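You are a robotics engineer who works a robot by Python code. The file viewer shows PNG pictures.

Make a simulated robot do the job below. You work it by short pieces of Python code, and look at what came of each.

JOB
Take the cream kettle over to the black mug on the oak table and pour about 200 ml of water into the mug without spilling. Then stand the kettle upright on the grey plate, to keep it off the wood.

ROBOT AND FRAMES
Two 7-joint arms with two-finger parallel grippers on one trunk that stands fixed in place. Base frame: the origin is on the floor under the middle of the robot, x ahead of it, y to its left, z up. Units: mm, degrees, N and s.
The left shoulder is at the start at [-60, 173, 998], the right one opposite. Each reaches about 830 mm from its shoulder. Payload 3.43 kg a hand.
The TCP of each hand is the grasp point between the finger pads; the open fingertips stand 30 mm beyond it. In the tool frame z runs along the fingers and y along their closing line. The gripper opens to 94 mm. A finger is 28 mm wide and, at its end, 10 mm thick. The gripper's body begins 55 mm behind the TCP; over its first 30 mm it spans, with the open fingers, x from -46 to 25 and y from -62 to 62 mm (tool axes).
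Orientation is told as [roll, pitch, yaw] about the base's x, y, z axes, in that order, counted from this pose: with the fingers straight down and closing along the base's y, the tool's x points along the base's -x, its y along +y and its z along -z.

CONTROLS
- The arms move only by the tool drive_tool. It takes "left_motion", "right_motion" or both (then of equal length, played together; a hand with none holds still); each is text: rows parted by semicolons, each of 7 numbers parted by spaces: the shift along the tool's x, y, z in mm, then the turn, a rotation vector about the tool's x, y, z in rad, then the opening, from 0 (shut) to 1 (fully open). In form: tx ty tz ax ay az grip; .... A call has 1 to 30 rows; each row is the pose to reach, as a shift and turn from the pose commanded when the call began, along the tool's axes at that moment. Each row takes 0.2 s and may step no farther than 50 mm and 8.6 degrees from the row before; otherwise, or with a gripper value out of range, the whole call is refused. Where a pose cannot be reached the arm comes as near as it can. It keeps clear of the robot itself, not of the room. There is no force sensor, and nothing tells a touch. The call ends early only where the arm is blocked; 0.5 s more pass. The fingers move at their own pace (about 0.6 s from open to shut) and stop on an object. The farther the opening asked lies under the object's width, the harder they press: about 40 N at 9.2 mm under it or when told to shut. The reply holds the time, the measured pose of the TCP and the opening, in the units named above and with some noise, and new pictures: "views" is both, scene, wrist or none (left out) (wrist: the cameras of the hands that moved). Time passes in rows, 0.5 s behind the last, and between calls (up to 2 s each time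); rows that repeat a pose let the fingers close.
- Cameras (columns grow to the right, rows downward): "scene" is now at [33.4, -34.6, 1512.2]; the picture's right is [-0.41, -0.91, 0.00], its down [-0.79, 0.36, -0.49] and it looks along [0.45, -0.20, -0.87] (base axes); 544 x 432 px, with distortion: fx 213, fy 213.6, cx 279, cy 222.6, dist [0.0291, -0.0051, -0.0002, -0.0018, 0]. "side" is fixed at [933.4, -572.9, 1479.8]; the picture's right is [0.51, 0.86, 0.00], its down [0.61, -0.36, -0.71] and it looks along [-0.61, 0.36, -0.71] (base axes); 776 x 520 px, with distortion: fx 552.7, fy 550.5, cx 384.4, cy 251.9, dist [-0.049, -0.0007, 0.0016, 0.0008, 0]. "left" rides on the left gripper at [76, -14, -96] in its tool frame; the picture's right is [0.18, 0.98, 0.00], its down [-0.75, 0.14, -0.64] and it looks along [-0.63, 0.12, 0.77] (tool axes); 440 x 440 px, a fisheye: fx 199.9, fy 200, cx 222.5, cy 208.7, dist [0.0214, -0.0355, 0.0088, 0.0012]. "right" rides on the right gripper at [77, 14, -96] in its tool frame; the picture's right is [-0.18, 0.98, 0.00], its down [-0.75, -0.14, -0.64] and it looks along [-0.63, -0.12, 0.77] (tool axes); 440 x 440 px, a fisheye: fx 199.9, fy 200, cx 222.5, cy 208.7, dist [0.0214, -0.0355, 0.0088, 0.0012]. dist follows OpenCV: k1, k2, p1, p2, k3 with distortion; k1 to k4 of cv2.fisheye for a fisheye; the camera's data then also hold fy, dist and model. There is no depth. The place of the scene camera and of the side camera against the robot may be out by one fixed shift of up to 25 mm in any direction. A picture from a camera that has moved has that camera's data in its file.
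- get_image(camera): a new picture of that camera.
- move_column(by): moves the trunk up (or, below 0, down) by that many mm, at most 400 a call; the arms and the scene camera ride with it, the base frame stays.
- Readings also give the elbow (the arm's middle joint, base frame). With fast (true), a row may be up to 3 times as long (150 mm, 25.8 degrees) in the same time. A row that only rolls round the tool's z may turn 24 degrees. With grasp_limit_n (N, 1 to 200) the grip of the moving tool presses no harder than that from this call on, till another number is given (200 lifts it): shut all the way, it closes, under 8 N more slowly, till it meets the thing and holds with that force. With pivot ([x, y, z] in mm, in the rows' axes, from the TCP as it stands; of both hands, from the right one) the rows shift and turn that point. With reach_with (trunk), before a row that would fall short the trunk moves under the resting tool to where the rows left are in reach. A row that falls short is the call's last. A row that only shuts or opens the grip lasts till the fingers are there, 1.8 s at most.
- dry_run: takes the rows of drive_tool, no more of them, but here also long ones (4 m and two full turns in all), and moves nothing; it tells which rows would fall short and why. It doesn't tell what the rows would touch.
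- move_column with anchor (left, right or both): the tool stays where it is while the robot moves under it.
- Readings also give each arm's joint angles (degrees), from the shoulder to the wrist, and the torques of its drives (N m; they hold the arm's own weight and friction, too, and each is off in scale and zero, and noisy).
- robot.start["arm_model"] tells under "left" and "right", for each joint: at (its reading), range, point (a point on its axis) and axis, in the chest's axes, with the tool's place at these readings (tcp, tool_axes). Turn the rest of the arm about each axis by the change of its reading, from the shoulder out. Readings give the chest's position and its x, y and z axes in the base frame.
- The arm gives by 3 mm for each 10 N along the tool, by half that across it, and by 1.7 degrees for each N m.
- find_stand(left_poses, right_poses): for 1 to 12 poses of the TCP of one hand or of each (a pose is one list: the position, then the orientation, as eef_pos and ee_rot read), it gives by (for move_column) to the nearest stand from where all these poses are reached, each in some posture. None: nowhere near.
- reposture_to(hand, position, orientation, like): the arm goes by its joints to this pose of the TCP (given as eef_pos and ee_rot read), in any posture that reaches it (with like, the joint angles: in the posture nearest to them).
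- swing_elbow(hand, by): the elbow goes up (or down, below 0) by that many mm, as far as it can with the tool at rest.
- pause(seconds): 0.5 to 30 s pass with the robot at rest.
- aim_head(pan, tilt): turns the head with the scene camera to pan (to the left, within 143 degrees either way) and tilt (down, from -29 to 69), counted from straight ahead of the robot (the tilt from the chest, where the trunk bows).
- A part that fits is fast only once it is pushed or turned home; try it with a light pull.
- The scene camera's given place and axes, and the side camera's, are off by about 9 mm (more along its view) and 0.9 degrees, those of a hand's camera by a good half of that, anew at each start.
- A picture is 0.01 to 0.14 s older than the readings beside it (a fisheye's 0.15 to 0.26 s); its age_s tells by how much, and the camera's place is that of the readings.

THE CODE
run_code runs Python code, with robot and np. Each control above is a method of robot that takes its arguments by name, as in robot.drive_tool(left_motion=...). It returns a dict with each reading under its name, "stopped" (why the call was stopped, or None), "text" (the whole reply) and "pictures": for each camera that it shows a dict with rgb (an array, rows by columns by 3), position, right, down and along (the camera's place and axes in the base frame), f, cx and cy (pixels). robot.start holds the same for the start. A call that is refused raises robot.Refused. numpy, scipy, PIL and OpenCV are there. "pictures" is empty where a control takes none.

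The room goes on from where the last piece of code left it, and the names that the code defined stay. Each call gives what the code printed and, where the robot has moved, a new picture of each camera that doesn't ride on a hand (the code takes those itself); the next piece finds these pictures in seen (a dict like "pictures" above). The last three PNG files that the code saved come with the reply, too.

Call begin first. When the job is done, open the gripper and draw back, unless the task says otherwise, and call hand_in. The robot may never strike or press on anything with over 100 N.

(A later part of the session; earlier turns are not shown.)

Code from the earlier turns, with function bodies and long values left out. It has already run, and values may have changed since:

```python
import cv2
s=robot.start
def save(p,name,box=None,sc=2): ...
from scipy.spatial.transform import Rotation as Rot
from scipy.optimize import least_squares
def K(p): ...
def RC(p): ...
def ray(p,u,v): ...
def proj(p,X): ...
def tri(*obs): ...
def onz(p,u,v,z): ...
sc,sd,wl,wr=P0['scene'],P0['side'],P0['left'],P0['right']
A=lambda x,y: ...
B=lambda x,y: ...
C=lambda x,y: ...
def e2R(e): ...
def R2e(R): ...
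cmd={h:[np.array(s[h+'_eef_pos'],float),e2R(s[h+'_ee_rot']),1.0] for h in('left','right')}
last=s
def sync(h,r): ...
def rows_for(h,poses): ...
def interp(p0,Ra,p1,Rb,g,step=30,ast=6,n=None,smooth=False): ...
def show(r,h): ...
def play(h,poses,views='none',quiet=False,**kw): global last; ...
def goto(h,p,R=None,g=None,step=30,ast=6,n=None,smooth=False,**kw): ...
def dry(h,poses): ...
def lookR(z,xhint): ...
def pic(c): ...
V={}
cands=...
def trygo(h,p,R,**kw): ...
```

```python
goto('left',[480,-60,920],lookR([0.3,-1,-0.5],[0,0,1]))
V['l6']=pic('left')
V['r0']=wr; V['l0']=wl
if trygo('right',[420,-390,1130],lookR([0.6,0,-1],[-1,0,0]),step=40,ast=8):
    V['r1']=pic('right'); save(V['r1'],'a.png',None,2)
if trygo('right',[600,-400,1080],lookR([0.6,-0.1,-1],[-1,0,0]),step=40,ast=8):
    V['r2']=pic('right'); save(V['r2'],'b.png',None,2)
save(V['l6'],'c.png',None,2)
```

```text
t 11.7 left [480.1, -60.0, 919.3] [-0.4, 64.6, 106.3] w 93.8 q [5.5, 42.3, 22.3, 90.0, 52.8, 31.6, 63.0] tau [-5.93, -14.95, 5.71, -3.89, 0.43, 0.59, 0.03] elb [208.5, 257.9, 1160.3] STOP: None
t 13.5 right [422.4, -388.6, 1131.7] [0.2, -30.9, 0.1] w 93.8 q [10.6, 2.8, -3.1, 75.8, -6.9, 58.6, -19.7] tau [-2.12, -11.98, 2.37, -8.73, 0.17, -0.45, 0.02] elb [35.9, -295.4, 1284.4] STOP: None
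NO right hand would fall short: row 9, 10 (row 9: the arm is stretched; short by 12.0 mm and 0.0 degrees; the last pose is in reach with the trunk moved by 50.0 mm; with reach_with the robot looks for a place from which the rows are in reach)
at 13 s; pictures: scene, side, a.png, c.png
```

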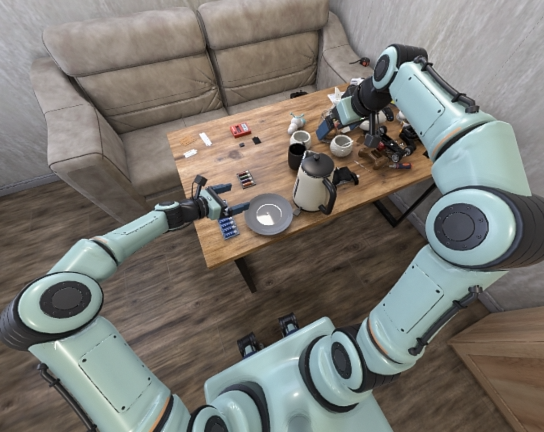

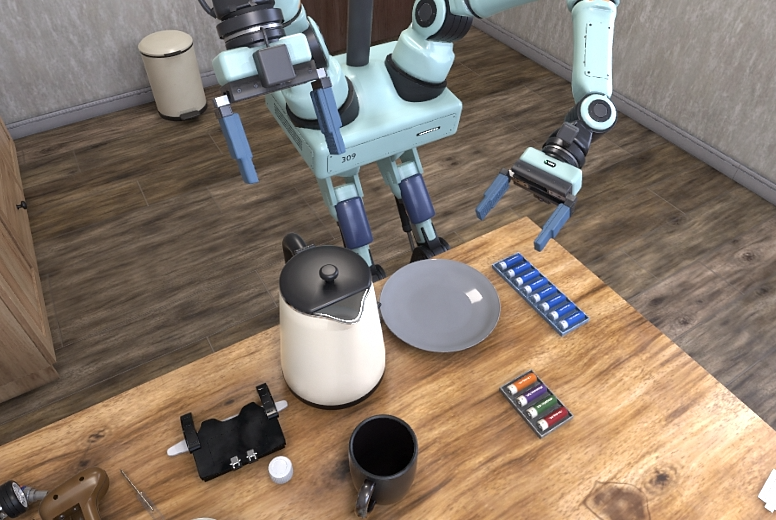

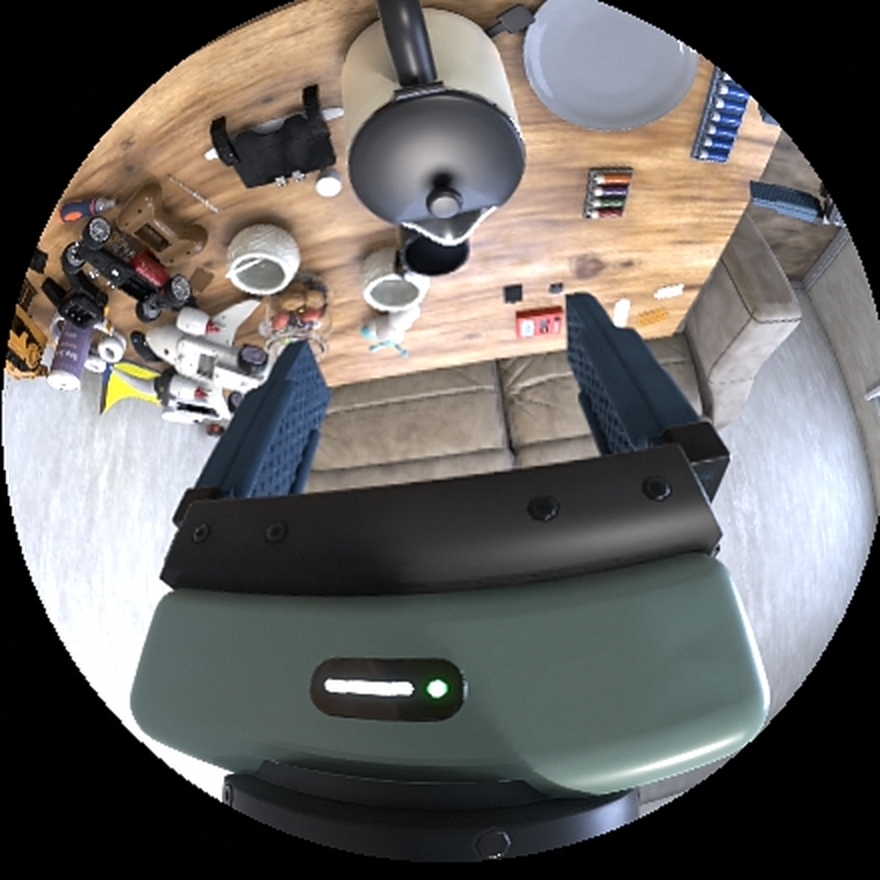

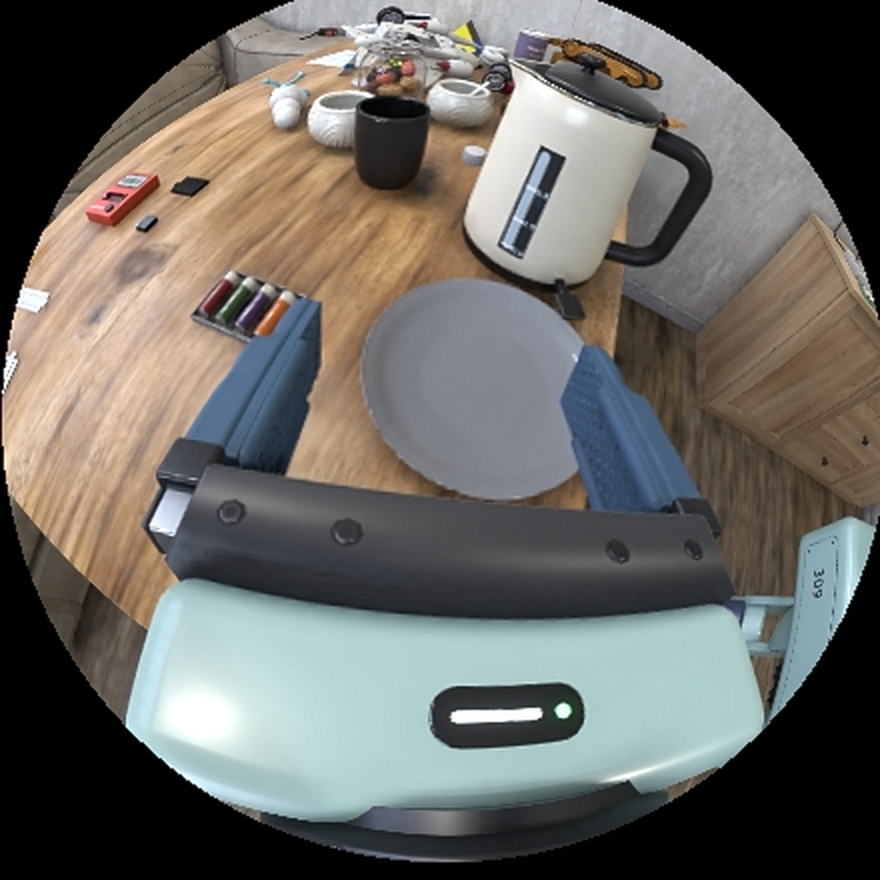

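```python
if trygo('right',[570,-400,1060],lookR([0.55,-0.1,-1],[-1,0,0]),step=40,ast=8):
    robot.pause(seconds=0.5); V['r2']=pic('right'); save(V['r2'],'a.png',None,2)
if trygo('right',[520,-250,1040],lookR([0.4,-0.2,-1],[-1,0,0]),step=40,ast=8):
    robot.pause(seconds=0.5); V['r3']=pic('right'); save(V['r3'],'b.png',None,2)
if trygo('right',[330,-330,1060],lookR([0.5,-0.1,-1],[-1,0,0]),step=40,ast=8):
    robot.pause(seconds=0.5); V['r4']=pic('right'); save(V['r4'],'c.png',None,2)
```

```text
t 15.1 right [569.3, -396.6, 1060.5] [-6.4, -28.7, 3.4] w 93.8 q [8.8, 39.2, -3.4, 29.6, -12.0, 69.1, -19.0] tau [-3.96, -17.31, 1.17, -8.96, 0.14, -0.48, 0.0] elb [193.4, -286.7, 1165.3] STOP: None
t 17.1 right [519.4, -247.7, 1043.3] [-12.0, -21.2, 4.6] w 93.8 q [-15.7, 25.7, -11.6, 67.1, -30.0, 60.9, 8.0] tau [-4.18, -13.69, 2.09, -8.93, -0.17, -0.21, -0.02] elb [145.0, -230.9, 1243.4] STOP: None
t 19.4 right [329.3, -327.9, 1060.1] [-6.4, -26.1, 3.0] w 93.8 q [-12.7, -13.9, -15.4, 111.2, -31.7, 47.6, 3.5] tau [-0.92, -5.63, 2.93, -8.2, 0.02, -0.29, -0.01] elb [-56.0, -302.3, 1297.1] STOP: None
at 20 s; pictures: scene, side, a.png, b.png, c.png
```

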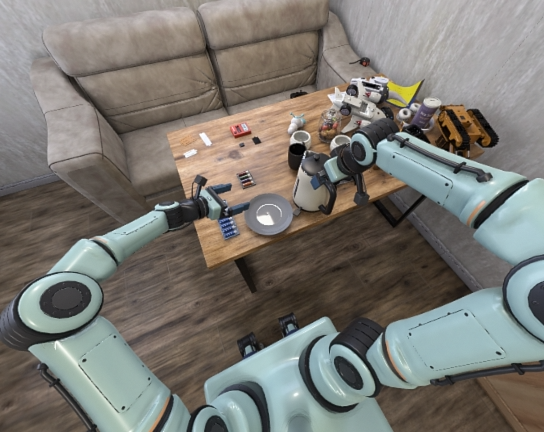

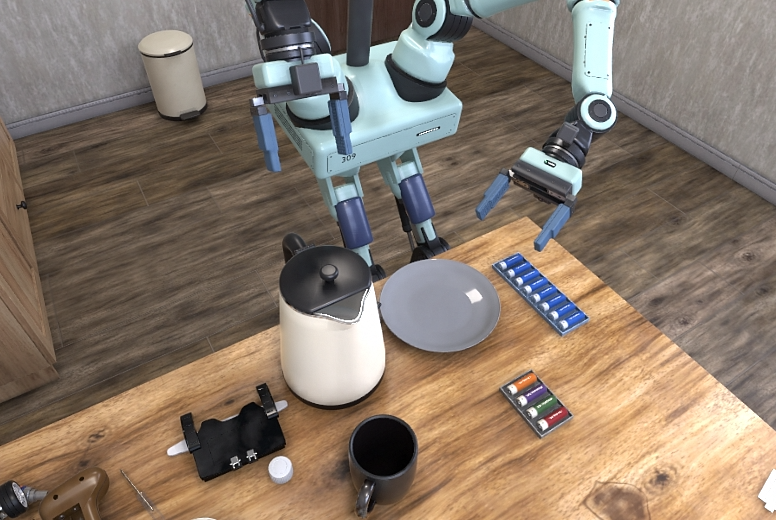

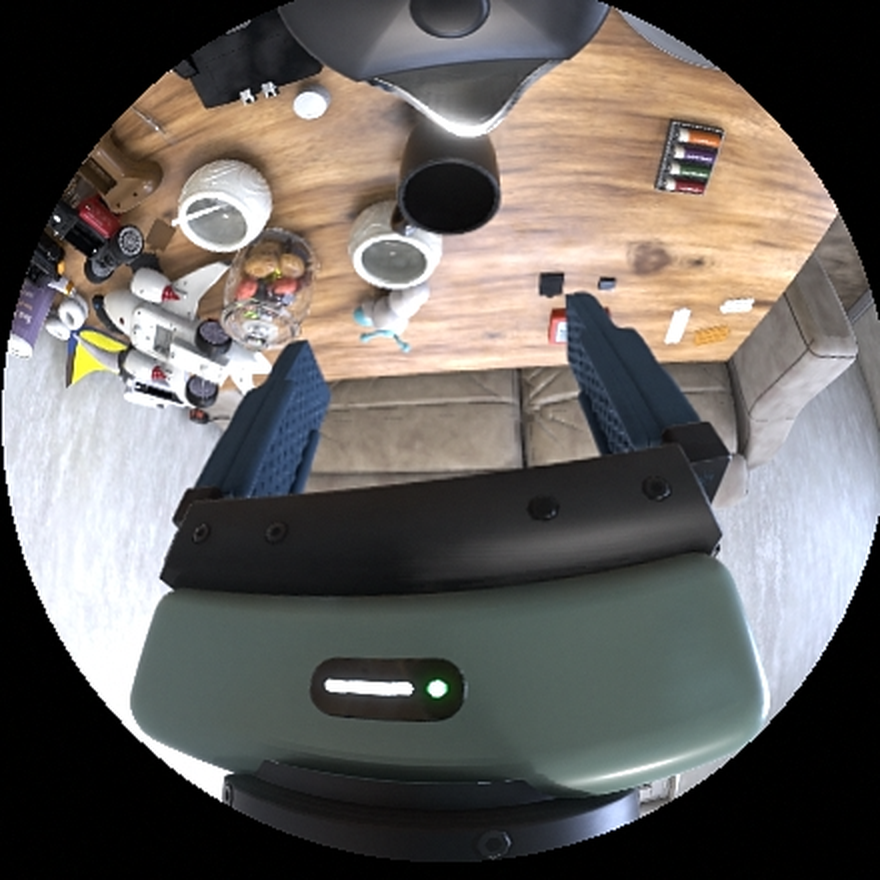

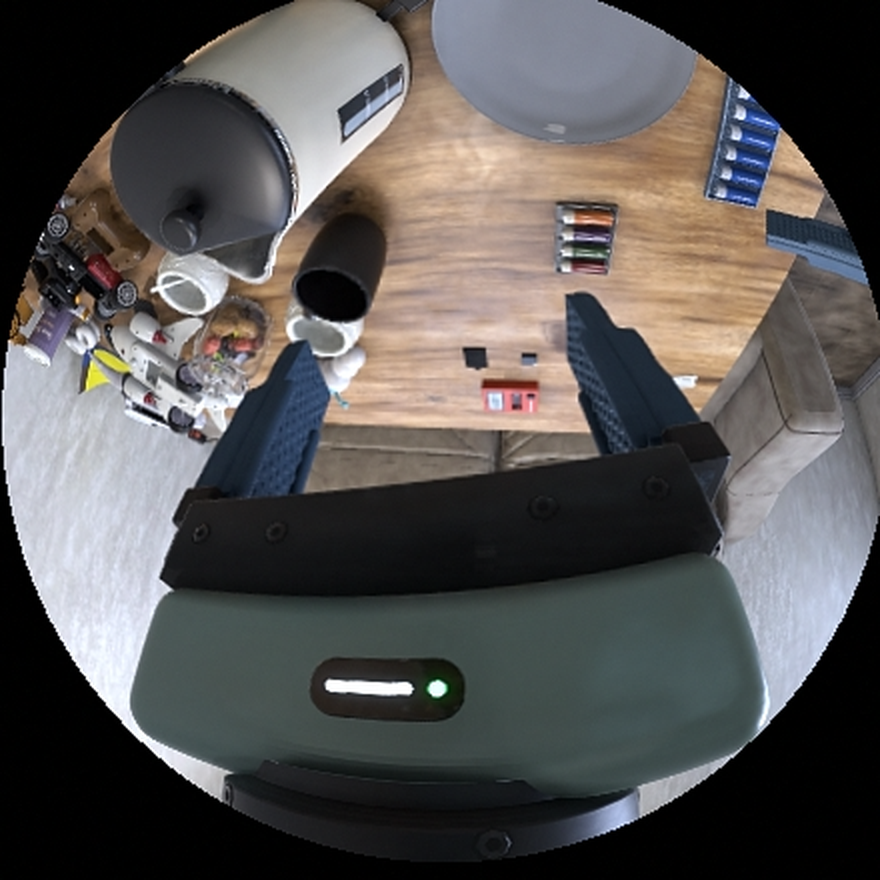

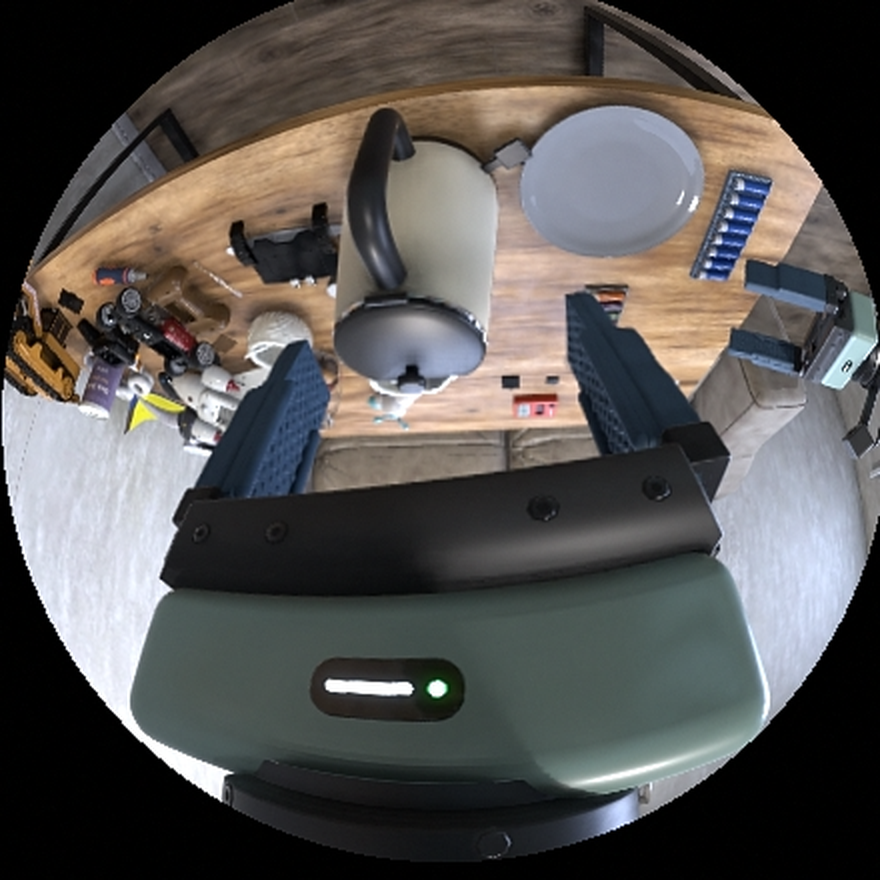

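```python
V['side']=sd; V['scene']=pic('scene')
def cam_of(k): return {'l':'left','r':'right'}.get(k[0],None) if k not in('side','scene') else k
X0,X1,Y0,Y1=340,1000,-720,130
def ortho(p,z,res=1.0):
    xs=np.arange(X1,X0,-res); ys=np.arange(Y1,Y0,-res)
    G=np.stack(np.meshgrid(xs,ys,indexing='ij'),-1).reshape(-1,2)
    G=np.c_[G,np.full(len(G),z)]
    c=(G-p['position'])@RC(p).T
    if p['model']=='fisheye': uv=proj(p,G)
    else:
        x=c[:,0]/c[:,2];y=c[:,1]/c[:,2];r2=x*x+y*y;k1,k2,p1,p2,k3=p['dist'];f=1+k1*r2+k2*r2**2+k3*r2**3
        uv=np.c_[p['cx']+p['f']*(x*f+2*p1*x*y+p2*(r2+2*x*x)),p['cy']+p['fy']*(y*f+p1*(r2+2*y*y)+2*p2*x*y)]
    uv[c[:,2]<=0]=-100
    uv=uv.reshape(len(xs),len(ys),2).astype(np.float32)
    return cv2.remap(p['rgb'],uv[...,0],uv[...,1],cv2.INTER_CUBIC),uv
O={k:ortho(p,748) for k,p in V.items()}
ks=list(O);print(ks)
tiles=[cv2.resize(O[k][0],None,fx=.5,fy=.5,interpolation=cv2.INTER_AREA) for k in ks]
while len(tiles)%4: tiles.append(tiles[0]*0)
save(np.vstack([np.hstack(tiles[i:i+4]) for i in range(0,len(tiles),4)]),'a.png',None,1)
```

```text
['l1', 'l2', 'l3', 'l4', 'l5', 'l6', 'r0', 'l0', 'r1', 'r2', 'r3', 'r4', 'side', 'scene']
at 20 s; pictures: a.png
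```

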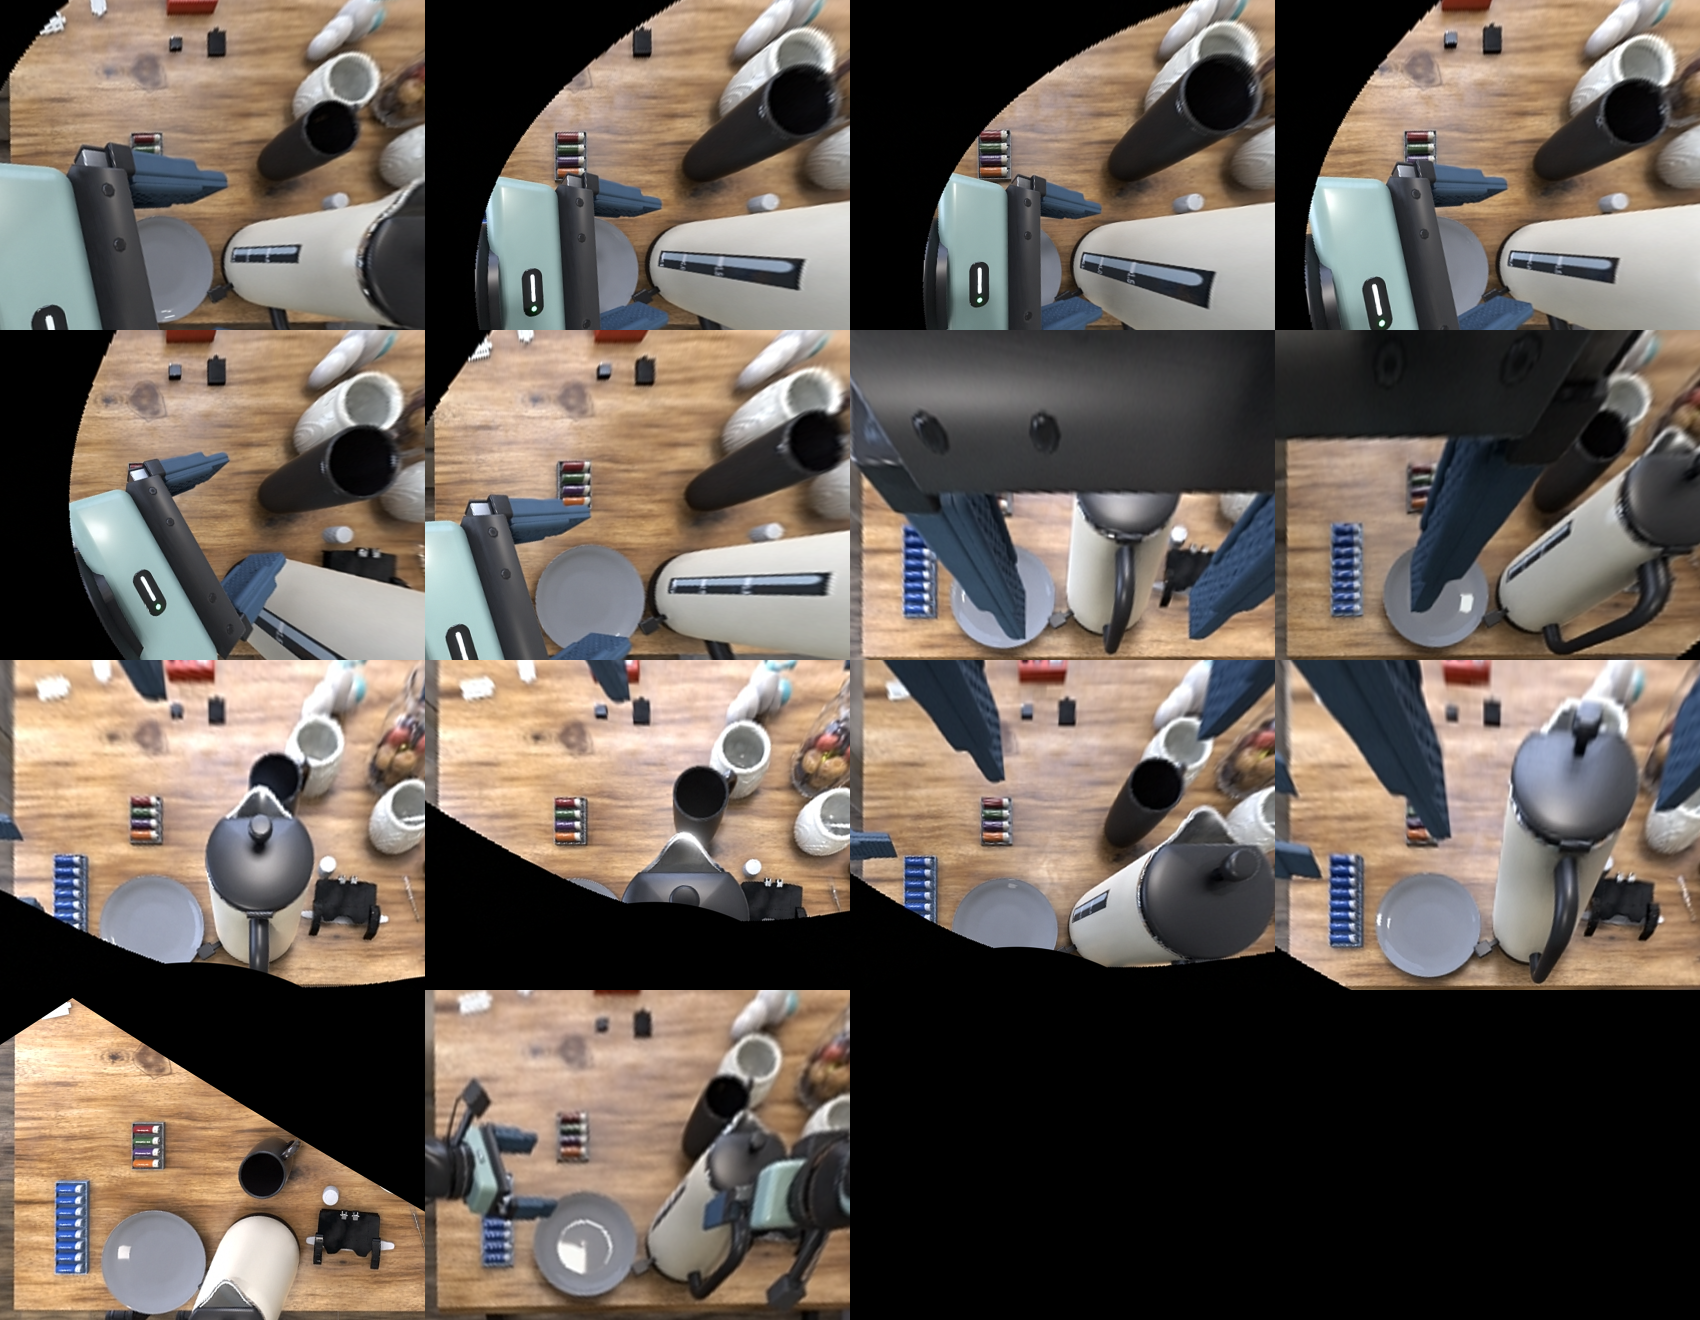

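```python
from scipy import ndimage as ndi
def prep(im):
    hsv=cv2.cvtColor(im,cv2.COLOR_RGB2HSV)
    m=((hsv[...,0]>=3)&(hsv[...,0]<=22)&(hsv[...,1]>35)&(hsv[...,2]>55)).astype(np.uint8)
    m=cv2.morphologyEx(m,cv2.MORPH_CLOSE,np.ones((5,5)));m=cv2.erode(m,np.ones((7,7)))
    g=np.log(cv2.cvtColor(im,cv2.COLOR_RGB2GRAY).astype(np.float32)+10); mf=m.astype(np.float32)
    bl=lambda s_: cv2.GaussianBlur(g*mf,(0,0),s_)/(cv2.GaussianBlur(mf,(0,0),s_)+1e-4)
    return (bl(1.8)-bl(7))*mf,m
def matches(O,H=28,S=18,stepp=28):
    PP={k:prep(O[k][0]) for k in O}; M=[]; ks=list(O)
    for i,a in enumerate(ks):
        for b in ks[i+1:]:
            ga,ma=PP[a];gb,mb=PP[b]
            for y in range(H+S,ga.shape[0]-H-S,stepp):
                for x in range(H+S,ga.shape[1]-H-S,stepp):
                    if ma[y-H:y+H+1,x-H:x+H+1].mean()<.93 or mb[y-H:y+H+1,x-H:x+H+1].mean()<.9: continue
                    r=cv2.matchTemplate(gb[y-H-S:y+H+S+1,x-H-S:x+H+S+1],ga[y-H:y+H+1,x-H:x+H+1],cv2.TM_CCOEFF_NORMED)
                    j,k=np.unravel_index(r.argmax(),r.shape)
                    if r.max()<.75 or min(j,k)==0 or max(j,k)==2*S: continue
                    dy=.5*(r[j-1,k]-r[j+1,k])/(r[j-1,k]-2*r[j,k]+r[j+1,k]);dx=.5*(r[j,k-1]-r[j,k+1])/(r[j,k-1]-2*r[j,k]+r[j,k+1])
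                    ub=[ndi.map_coordinates(O[b][1][...,c],[[y+j-S+dy],[x+k-S+dx]],order=1)[0] for c in(0,1)]
                    M.append((a,O[a][1][y,x].astype(float),b,np.array(ub,float),r.max()))
    return M
M=matches(O); print(len(M))
from collections import Counter
print(Counter([m[0] for m in M]+[m[2] for m in M]))
cams=['left','right','side','scene']
def corr(p,d):
    q=dict(p);R=RC(p); q['position']=np.array(p['position'])+R.T@d[:3]
    Rn=(R.T@Rot.from_rotvec(np.radians(d[3:6])).as_matrix()).T
    q['right'],q['down'],q['along']=Rn; return q
def camray(p,uv): return RC(p)@ray(p,*uv)[1]
def BA(M,extra=[]):
    ks=list(V); idx={k:i for i,k in enumerate(ks)}
    ia=np.array([idx[m[0]] for m in M]);ib=np.array([idx[m[2]] for m in M])
    da=np.array([camray(V[m[0]],m[1]) for m in M]);db=np.array([camray(V[m[2]],m[3]) for m in M])
    def unpack(x): return {k:corr(V[k],x[1+6*cams.index(cam_of(k)):][:6]+x[25+6*i:][:6]) for i,k in enumerate(ks)}
    def f(x):
        W=unpack(x);Ps=np.array([W[k]['position'] for k in ks]);Rs=np.array([RC(W[k]) for k in ks])
        def pt(i,d):
            w=np.einsum('nji,nj->ni',Rs[i],d);return (Ps[i]+w*((x[0]-Ps[i][:,2])/w[:,2])[:,None])[:,:2]
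        e=(pt(ia,da)-pt(ib,db))/np.array([1.0,2.0]); e=e/np.sqrt(1+(e/1.5)**2)**.75
        ex=[]
        for ob in extra:
            X,_=tri(*[(W[k],u,v) for k,u,v in ob])
            for k,u,v in ob: ex+=list((proj(W[k],X)[0]-[u,v])/0.5)
        pr=np.r_[x[1:13]/np.tile([3,3,3,.35,.35,.35],2),x[13:25]/np.tile([12,12,12,.7,.7,.7],2),x[25:]/np.tile([.4,.4,.4,.15,.15,.15],len(ks))]
        return np.r_[e.ravel()*.5,ex,pr]
    x=np.zeros(25+6*len(ks));x[0]=748
    r=least_squares(f,x,max_nfev=40);x=r.x
    print('z',x[0],'\n',x[1:25].reshape(4,6),'\nmed',np.median(abs(r.fun[:2*len(M)].reshape(-1,2)),0)*[2,4]); print(x[25:].reshape(-1,6))
    return x,unpack(x)
xb,W=BA(M)
```

```text
3197
Counter({'l6': 894, 'l1': 689, 'l4': 592, 'r1': 581, 'r2': 576, 'l5': 522, 'side': 506, 'r3': 427, 'l2': 409, 'scene': 357, 'l3': 295, 'r4': 264, 'l0': 204, 'r0': 78})
z 751.7022670714007 
 [[-0.42  1.81  0.86 -0.32  0.18  0.34]
 [ 2.7   6.3  -0.13 -0.14  0.15 -0.04]
 [ 0.44 -8.39 19.04  0.03  0.22 -0.39]
 [-3.45  9.28 -3.6  -0.35  0.31  0.32]] 
med [0.15 0.36]
[[ 0.37 -0.02 -0.46 -0.18 -0.13  0.29]
 [-0.23 -0.37 -0.42  0.01 -0.15  0.04]
 [ 0.27  0.39  0.05  0.08 -0.01 -0.2 ]
 [-0.43 -0.19  0.75 -0.03  0.2  -0.  ]
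 [ 0.25  0.35 -0.12 -0.03  0.08  0.13]
 [-0.22 -0.13  0.18  0.1  -0.1  -0.13]
 [ 0.03  0.01  0.09 -0.02  0.02 -0.1 ]
 [-0.   -0.    0.05  0.    0.16 -0.05]
 [-0.13  0.01 -0.17  0.11  0.02  0.06]
 [ 0.09  0.02  0.07 -0.01 -0.06  0.01]
 [ 0.08  0.02  0.19 -0.08  0.01 -0.06]
 [-0.02  0.04 -0.18 -0.03  0.05  0.08]
 [ 0.   -0.01  0.02  0.    0.01 -0.02]
 [-0.    0.01 -0.   -0.02  0.01  0.01]]
at 20 s; pictures: none, as the robot has not moved
```

```python
def plane_img(p,o,ex,ey,xr,yr,res=0.25,grid=10,gamma=1.0,lab=True):
    xs=np.arange(xr[0],xr[1],res);ys=np.arange(yr[1],yr[0],-res)
    gx,gy=np.meshgrid(xs,ys);G=np.array(o,float)+gx.reshape(-1,1)*np.array(ex,float)+gy.reshape(-1,1)*np.array(ey,float)
    uv=projf(p,G).reshape(len(ys),len(xs),2).astype(np.float32)
    src=p['rgb'].astype(np.float32)
    im=cv2.remap(src,uv[...,0],uv[...,1],cv2.INTER_CUBIC).clip(0,255)
    im=(255*(im/255)**gamma).astype(np.uint8).copy()
    if grid:
        for x in np.arange(np.ceil(xr[0]/grid)*grid,xr[1],grid):
            for y in np.arange(np.ceil(yr[0]/grid)*grid,yr[1],grid):
                cv2.circle(im,(int(round((x-xr[0])/res)),int(round((yr[1]-y)/res))),1,(255,0,0) if (x%50 or y%50) else (0,255,0),-1)
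        if lab:
            for x in np.arange(np.ceil(xr[0]/20)*20,xr[1],20): cv2.putText(im,'%d'%x,(int((x-xr[0])/res)-12,12),0,.4,(255,255,0),1)
            for y in np.arange(np.ceil(yr[0]/20)*20,yr[1],20): cv2.putText(im,'%d'%y,(0,int((yr[1]-y)/res)+4),0,.4,(255,255,0),1)
    return im
def projf(p,G):
    G=np.atleast_2d(np.array(G,float))
    if p['model']=='fisheye': return proj(p,G)
    c=(G-p['position'])@RC(p).T
    x=c[:,0]/c[:,2];y=c[:,1]/c[:,2];r2=x*x+y*y;k1,k2,p1,p2,k3=p['dist'];f=1+k1*r2+k2*r2**2+k3*r2**3
    return np.c_[p['cx']+p['f']*(x*f+2*p1*x*y+p2*(r2+2*x*x)),p['cy']+p['fy']*(y*f+p1*(r2+2*y*y)+2*p2*x*y)]
h2=lambda k,x,y:(W[k],x/2-.25,y/2-.25)
Bs=lambda x,y:(W['side'],200+x/3-.33,190+y/3-.33)
print('knob',tri(Bs(386,243),h2('l1',514,124),h2('r1',444,203),h2('r2',451,14),h2('r3',177,234)))
print('spout',tri(Bs(462,401),h2('l1',420,131),h2('r1',452,243),h2('r2',468,134),h2('r3',265,280),h2('l2',402,21)))
print('mug',tri(Bs(551,769),h2('l1',316,176),h2('r2',450,196),h2('r3',334,295),h2('l5',488,182)))
ims=[plane_img(W[k],[0,0,850],[1,0,0],[0,1,0],(610,750),(-490,-350),res=.3,gamma=.5) for k in('side','r2','r3','l5','l1','l3')]
save(np.vstack([np.hstack(ims[:3]),np.hstack(ims[3:])]),'a.png',None,1)
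```

```text
knob (array([ 483.44, -379.97,  974.65]), [0.3, 1.6, 1.2, 2.1, 1.6])
spout (array([ 549.96, -380.82,  943.84]), [0.9, 0.8, 1.9, 1.6, 3.2, 3.5])
mug (array([ 661.58, -405.87,  848.63]), [0.5, 1.7, 0.8, 2.2, 0.5])
at 20 s; pictures: a.png
```

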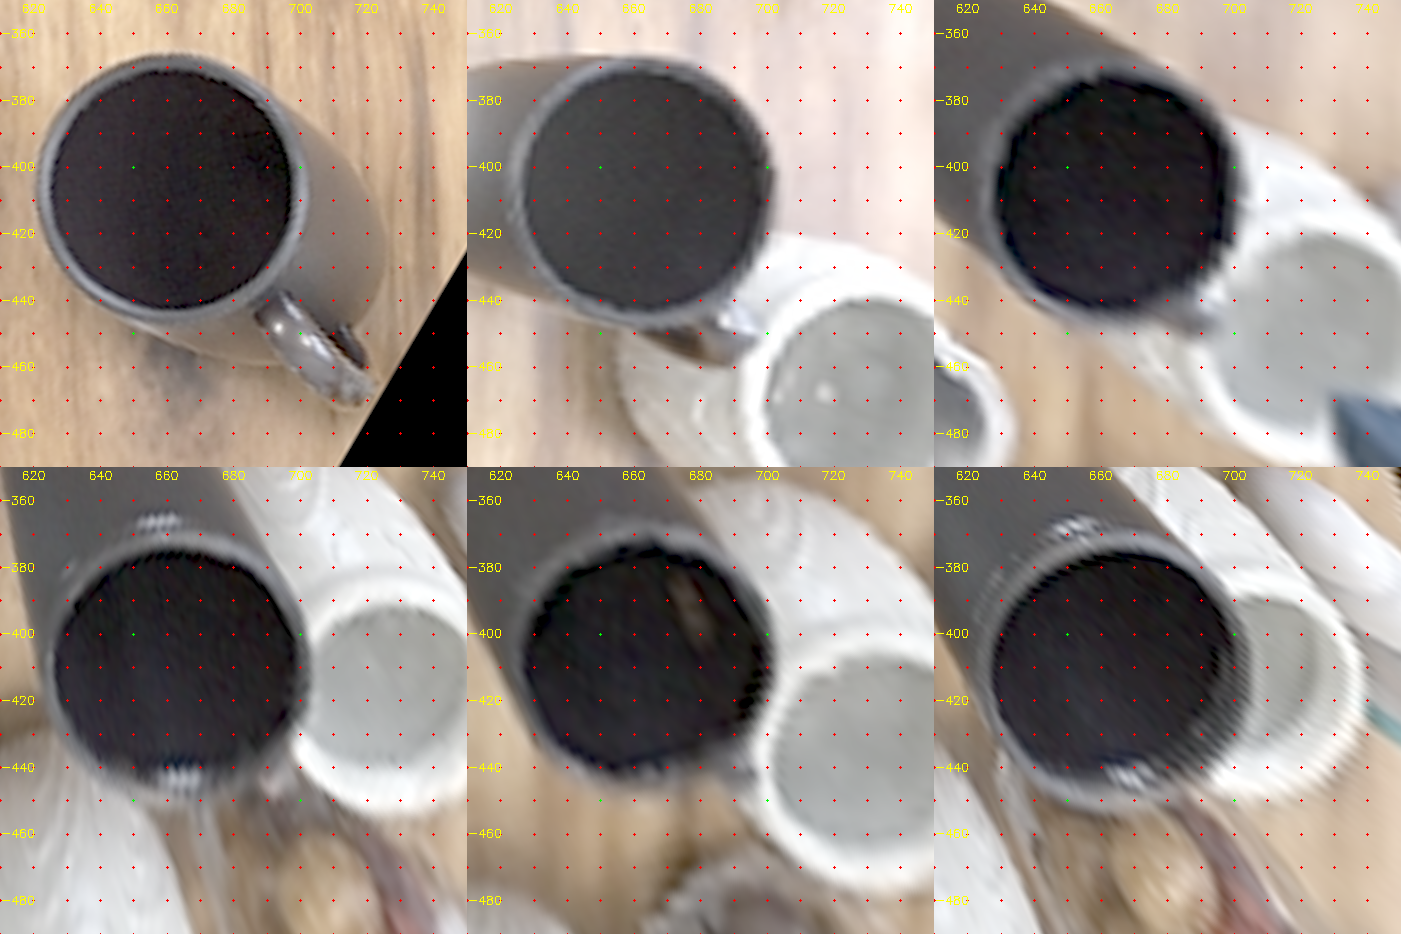

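```python
ims=[plane_img(W[k],[0,0,943],[1,0,0],[0,1,0],(360,570),(-460,-300),res=.4,gamma=.7) for k in('side','r1','r2','r3','l1','r4')]
save(np.vstack([np.hstack(ims[:3]),np.hstack(ims[3:])]),'a.png',None,1)
ims=[plane_img(W[k],[0,-383,0],[1,0,0],[0,0,1],(330,590),(740,1000),res=.4,gamma=.6) for k in('l2','l6','l1','l3')]
save(np.vstack([np.hstack(ims[:2]),np.hstack(ims[2:])]),'b.png',None,1)
```

```text
at 20 s; pictures: a.png, b.png
```

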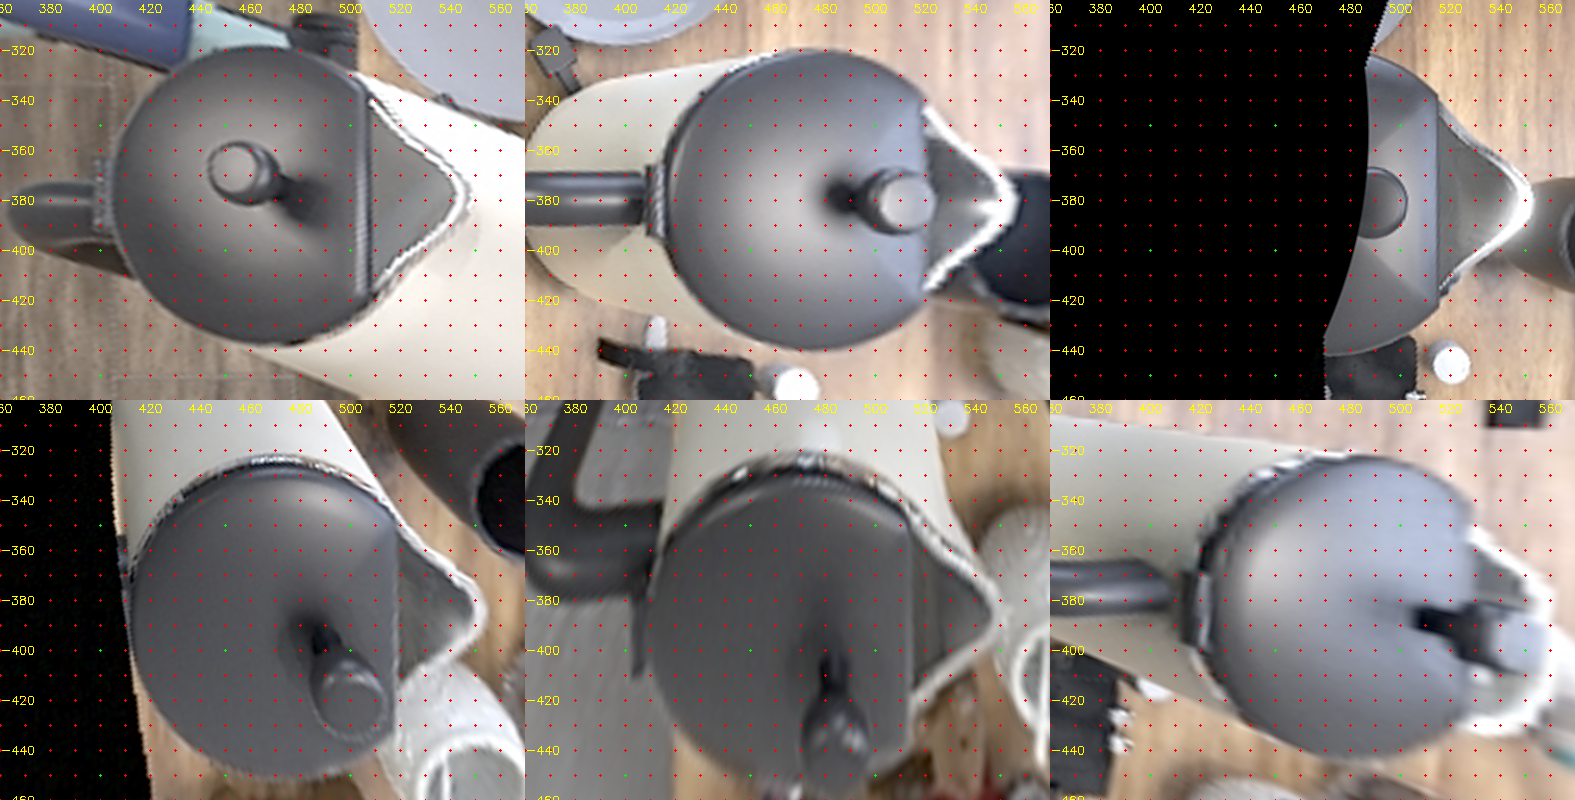

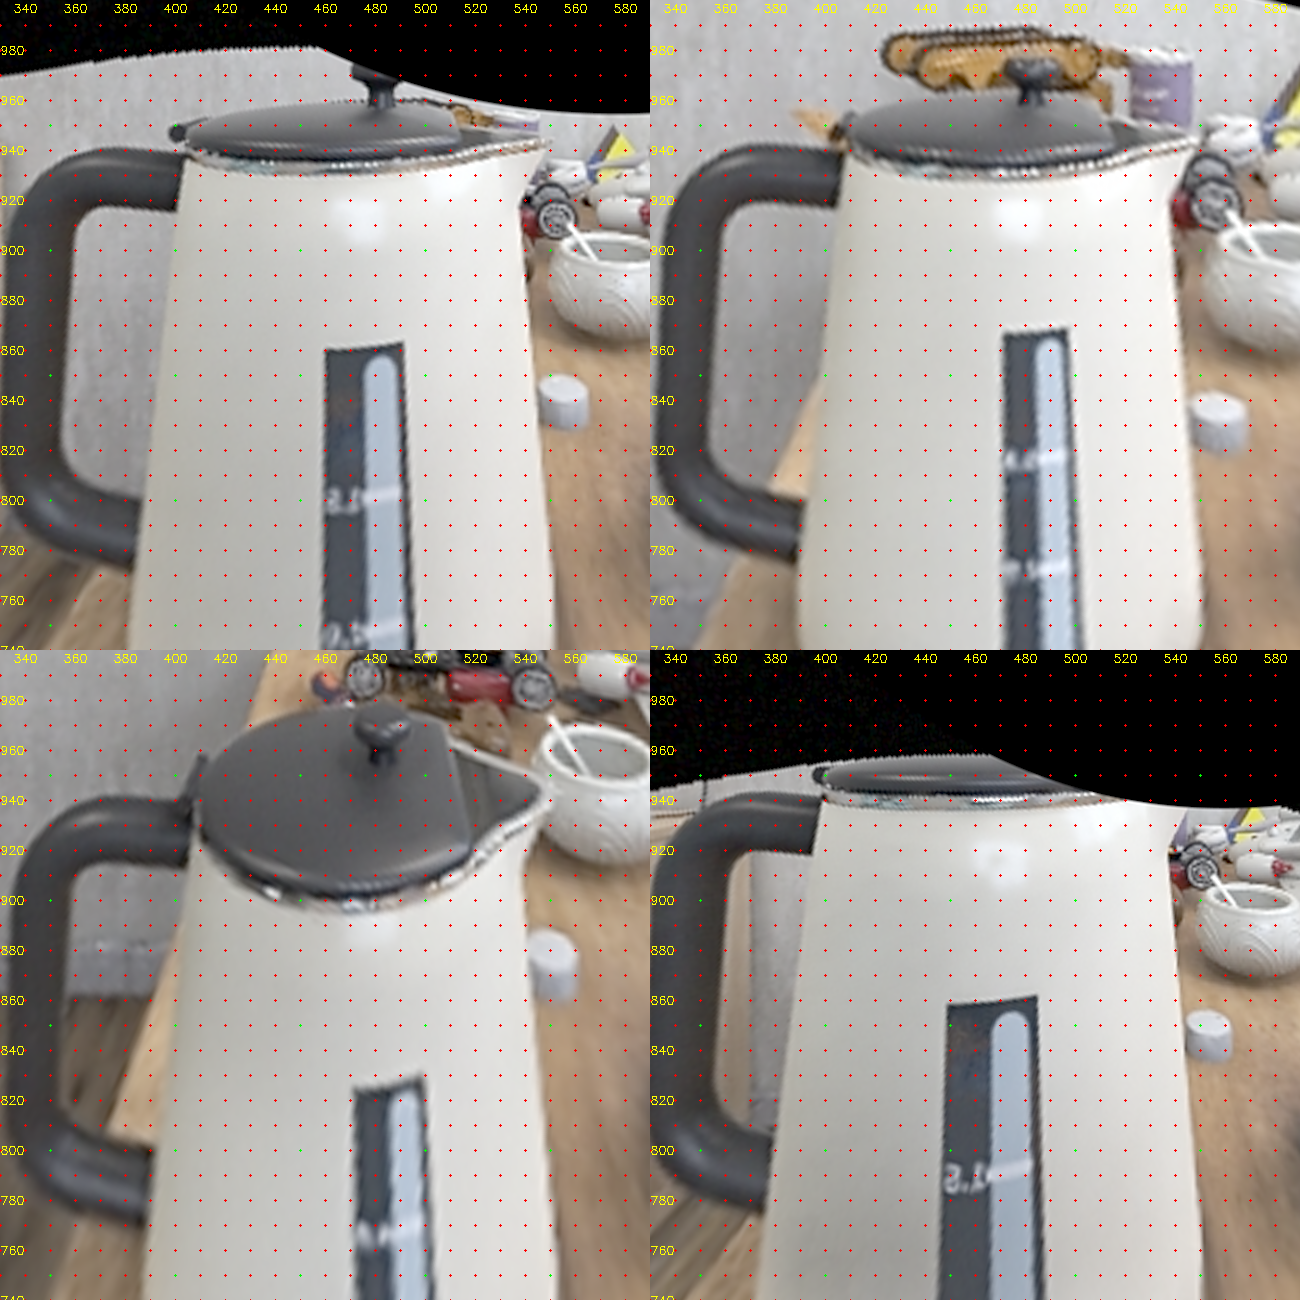

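```python
def Ry(a): return Rot.from_euler('y',a,degrees=True).as_matrix()
def Rz(a): return Rot.from_euler('z',a,degrees=True).as_matrix()
Rh_dn=lookR([1,0,0],[0,0,-1]); Rh_up=lookR([1,0,0],[0,0,1])
# interior voxel model
g=np.mgrid[-78:78:2.,-78:78:2.,10:192:2.].reshape(3,-1).T+[1,1,1]
rin=lambda z: 75-(z-10)*(75-57)/182
vox=g[np.hypot(g[:,0],g[:,1])<rin(g[:,2])]
def Vret(th,lip=(76,192)):
    t=np.radians(th);h=-vox[:,0]*np.sin(t)+vox[:,2]*np.cos(t); return (h<-lip[0]*np.sin(t)+lip[1]*np.cos(t)).sum()*8e-3
print([(t,int(Vret(t)),int(Vret(t,(57,192)))) for t in range(30,96,5)])
def pour_pose(lip,th,yaw,rel=(180,0,20),Rg=Rh_dn):
    Rk=Rz(yaw)@Ry(th); return np.array(lip)-Rk@np.array(rel,float),Rk@Rg
for nm,Rg in(('dn',Rh_dn),('up',Rh_up)):
  for th in(60,70,75,80,85,90):
    p,R=pour_pose([648,-403,872],th,-18,Rg=Rg)
    r=robot.find_stand(right_poses=[list(p)+list(R2e(R))]); print(nm,th,p,r['text'])
```

```text
[(30, 2011, 2139), (35, 1892, 2051), (40, 1752, 1950), (45, 1594, 1826), (50, 1364, 1669), (55, 1103, 1462), (60, 851, 1222), (65, 621, 984), (70, 421, 762), (75, 252, 557), (80, 118, 373), (85, 29, 214), (90, 0, 96), (95, 0, 3)]
dn 60 [ 545.93 -369.84 1017.88] by: 0.0
dn 70 [ 571.58 -378.17 1034.3 ] by: None
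dn 75 [ 585.32 -382.63 1040.69] by: None
dn 80 [ 599.54 -387.25 1045.79] by: None
dn 85 [ 614.13 -392.   1049.57] by: None
dn 90 [ 628.98 -396.82 1052.  ] by: None
up 60 [ 545.93 -369.84 1017.88] by: 0.0
up 70 [ 571.58 -378.17 1034.3 ] by: None
up 75 [ 585.32 -382.63 1040.69] by: None
up 80 [ 599.54 -387.25 1045.79] by: None
up 85 [ 614.13 -392.   1049.57] by: None
up 90 [ 628.98 -396.82 1052.  ] by: None
at 20 s; pictures: scene, side
```

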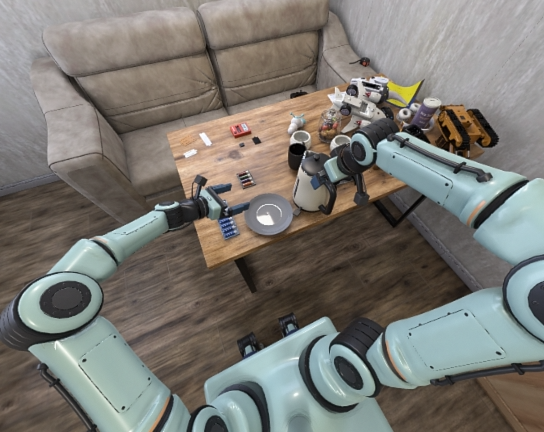

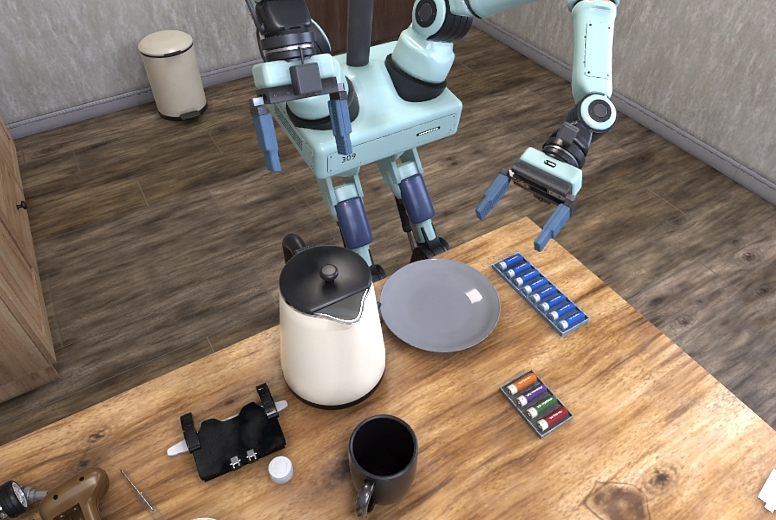

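```python
r=robot.move_column(by=60); print(r['text']); sync('left',r); sync('right',r); last=r
```

```text
time_s: 21.4
left_eef_pos: [477.9, -60.2, 977.9]
left_ee_rot: [0.5, 64.5, 107.1]
left_width: 93.8
left_joint angles: [9.4, 42.6, 24.0, 101.0, 61.6, 27.6, 52.9]
left_joint torques: [-5.65, -13.54, 5.93, -3.55, 0.37, 0.78, 0.01]
left_elbow: [234.0, 271.0, 1237.9]
right_eef_pos: [328.5, -329.9, 1120.3]
right_ee_rot: [-6.5, -26.3, 2.9]
right_width: 93.8
right_joint angles: [0.6, -16.0, -6.8, 118.3, -28.3, 45.7, -0.3]
right_joint torques: [-1.42, -4.5, 3.33, -8.83, 0.05, -0.35, -0.01]
right_elbow: [-50.7, -290.0, 1361.5]
trunk travel left (down, up): [-335.0, 0.0]
chest position: [-51.3, -0.5, 1062.7]
chest axes: [[0.9978, 0.0, -0.0666], [0.0, 1.0, 0.0001], [0.0666, -0.0001, 0.9978]]
head pan, tilt: [-24.1, 60.4]
at 21 s; pictures: scene, side
```

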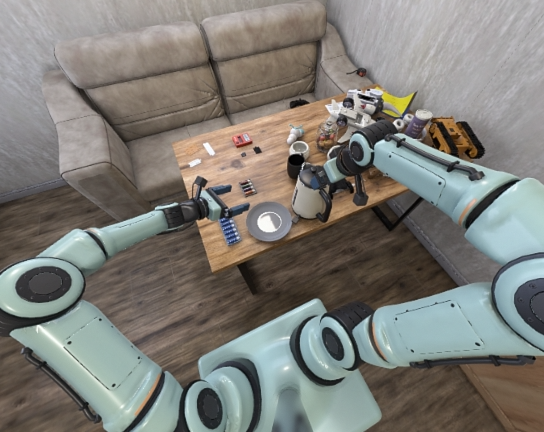

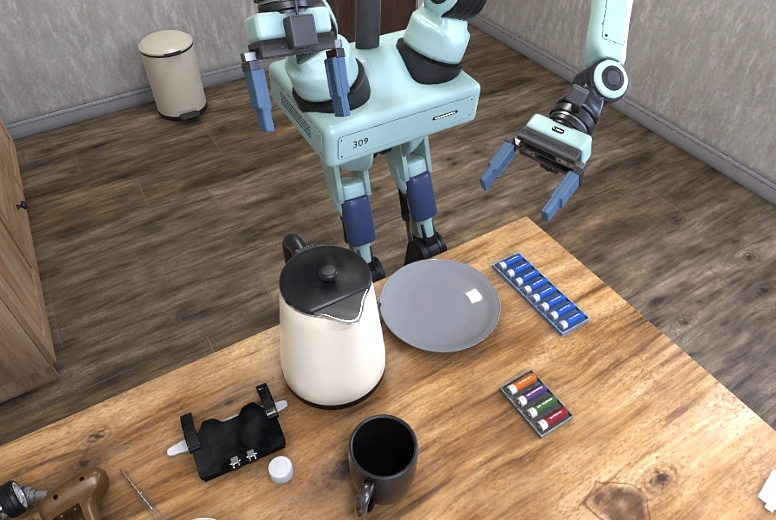

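```python
AM=s['arm_model']
def chest(r): return np.array(r['chest position'],float),np.array(r['chest axes'],float).T
def FK(h,q,r=None,full=False):
    m=AM[h];c,Cm=chest(r or last);R=np.eye(3);t=np.zeros(3);pts=[];ax=[];Ts=[]
    for i in range(7):
        a=np.array(m['axis'][i]);p=np.array(m['point'][i]);pts.append(c+Cm@(R@p+t));ax.append(Cm@R@a)
        Ri=Rot.from_rotvec(a/np.linalg.norm(a)*np.radians(q[i]-m['at'][i])).as_matrix()
        t=t+R@(p-Ri@p);R=R@Ri;Ts.append(Cm@R)
    P=c+Cm@(R@np.array(m['tcp'])+t);Rt=Cm@R@np.array(m['tool_axes']).T
    return (P,Rt,np.array(pts),np.array(ax),Ts) if full else (P,Rt)
print(FK('right',last['right_joint angles'])[0],R2e(FK('right',last['right_joint angles'])[1]))
def IK(h,p,R,q0,w=0.02):
    lo,hi=np.array(AM[h]['range']).T;q0=np.clip(q0,lo+1,hi-1)
    def f(q):
        P,Rt=FK(h,q);return np.r_[P-p,np.degrees(Rot.from_matrix(Rt@R.T).as_rotvec())*3,(q-q0)*w]
    r=least_squares(f,q0,bounds=(lo,hi));return r.x,np.linalg.norm(r.fun[:6])
q=np.array(last['right_joint angles'])
for rel in[(180,0,20),(204,0,60)]:
  for th in(45,60,70,75,80,85,90):
    p,R=pour_pose([648,-403,872],th,-18,rel=rel)
    qq,e=IK('right',p,R,q)
    r=robot.dry_run(right_motion=rows_for('right',interp(cmd['right'][0],cmd['right'][1],p,R,1,n=10)))
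    print(rel,th,p,qq.round(),round(e,1),r['text'][:110])
for p,R in[([270,-380,924],Rh_dn),([370,-380,924],Rh_dn),([370,-380,924],Rh_up),([385,-250,930],Rz(40)@Rh_dn),([361,-185,930],Rh_dn)]:
    qq,e=IK('right',np.array(p),R,q)
    r=robot.dry_run(right_motion=rows_for('right',interp(cmd['right'][0],cmd['right'][1],p,R,1,n=20)))
    print(p,qq.round(),round(e,1),r['text'][:310])
```

```text
[ 327.7  -329.4  1120.51] [ -6.5  -26.27   2.95]
(180, 0, 20) 45 [ 513.5  -359.3   985.14] [-19.  26. -42. 107. -12.  -2.  11.] 0.0 every row is in reach
(180, 0, 20) 60 [ 545.93 -369.84 1017.88] [  5.  27. -10.  82. -24.  34.  15.] 0.0 every row is in reach
(180, 0, 20) 70 [ 571.58 -378.17 1034.3 ] [  9.  38.  -6.  56. -18.  59.   8.] 0.0 every row is in reach
(180, 0, 20) 75 [ 585.32 -382.63 1040.69] [ 10.  48.  -3.  33. -18.  75.   4.] 0.1 every row is in reach
(180, 0, 20) 80 [ 599.54 -387.25 1045.79] [ 11.  58.  -1.  13. -18.  86.   1.] 15.7 right hand would fall short: row 10 (row 10: the arm is stretched; short by 23.0 mm and 2.0 degrees; no clear 
(180, 0, 20) 85 [ 614.13 -392.   1049.57] [ 11.  58.  -3.  13. -17.  86.   1.] 37.3 right hand would fall short: row 9, 10 (row 9: the arm is stretched; short by 21.0 mm and 2.0 degrees; no clea
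(180, 0, 20) 90 [ 628.98 -396.82 1052.  ] [ 10.  58.  -5.  13. -15.  85.   1.] 58.9 right hand would fall short: row 8, 9, 10 (row 8: the arm is stretched; short by 15.0 mm and 2.0 degrees; no c
(204, 0, 60) 45 [ 470.46 -345.31  973.82] [  34.   17.   23.  118. -119.   22.  104.] 0.1 every row is in reach
(204, 0, 60) 60 [ 501.57 -355.42 1018.67] [  1.  19. -13.  95. -29.  30.  21.] 0.0 every row is in reach
(204, 0, 60) 70 [ 528.02 -364.02 1043.18] [  5.  27.  -8.  73. -20.  52.  11.] 0.0 every row is in reach
(204, 0, 60) 75 [ 542.67 -368.77 1053.52] [  7.  34.  -6.  58. -18.  65.   8.] 0.0 every row is in reach
(204, 0, 60) 80 [ 558.11 -373.79 1062.48] [  9.  45.  -4.  36. -17.  82.   4.] 0.1 every row is in reach
(204, 0, 60) 85 [ 574.24 -379.04 1069.99] [ 10.  55.  -1.  13. -18.  94.   1.] 15.7 right hand would fall short: row 10 (row 10: the arm is stretched; short by 21.0 mm and 2.0 degrees; no clear 
(204, 0, 60) 90 [ 590.94 -384.46 1076.  ] [ 10.  55.  -3.  13. -17.  93.   1.] 39.2 right hand would fall short: row 9, 10 (row 9: the arm is stretched; short by 22.0 mm and 3.0 degrees; no clea
[270, -380, 924] [ 66.  35.  -2. 144. -69. -94. -18.] 0.0 right hand would fall short: row 10, 11, 12, 13, 14, 15, 16, 17, 18, 19, 20 (row 10: joint 4 at its end (1 is at the shoulder); short by 9.0 mm and 3.0 degrees; another posture of the arm reaches the last pose; with reach_with the robot looks for a place from which the rows are in reach)
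[370, -380, 924] [ 50.  36.  -1. 134. -52. -87. -12.] 0.0 every row is in reach
[370, -380, 924] [ 114.  109.   90.  134. -164.   19. -143.] 0.1 right hand would fall short: row 10, 11, 12, 13, 14, 15, 16, 17, 18, 19, 20 (row 10: joint 4 at its end (1 is at the shoulder); short by 10.0 mm and 8.0 degrees; another posture of the arm reaches the last pose; with reach_with the robot looks for a place from which the rows are in reach)
[385, -250, 930] [ 46.  37.   5. 125. -86. -75.   0.] 0.0 every row is in reach
[361, -185, 930] [  24.   54.    6.  147.  -26. -114.  -34.] 19.7 right hand would fall short: row 9, 10, 11, 12, 13, 14, 15, 16, 17, 18, 19, 20 (row 9: joint 4 at its end (1 is at the shoulder); short by 13.0 mm and 3.0 degrees; the last pose is in reach with the trunk moved by -200.0 mm; with reach_with the robot looks for a place from which the rows are in reach)
at 21 s; pictures: scene, side
```

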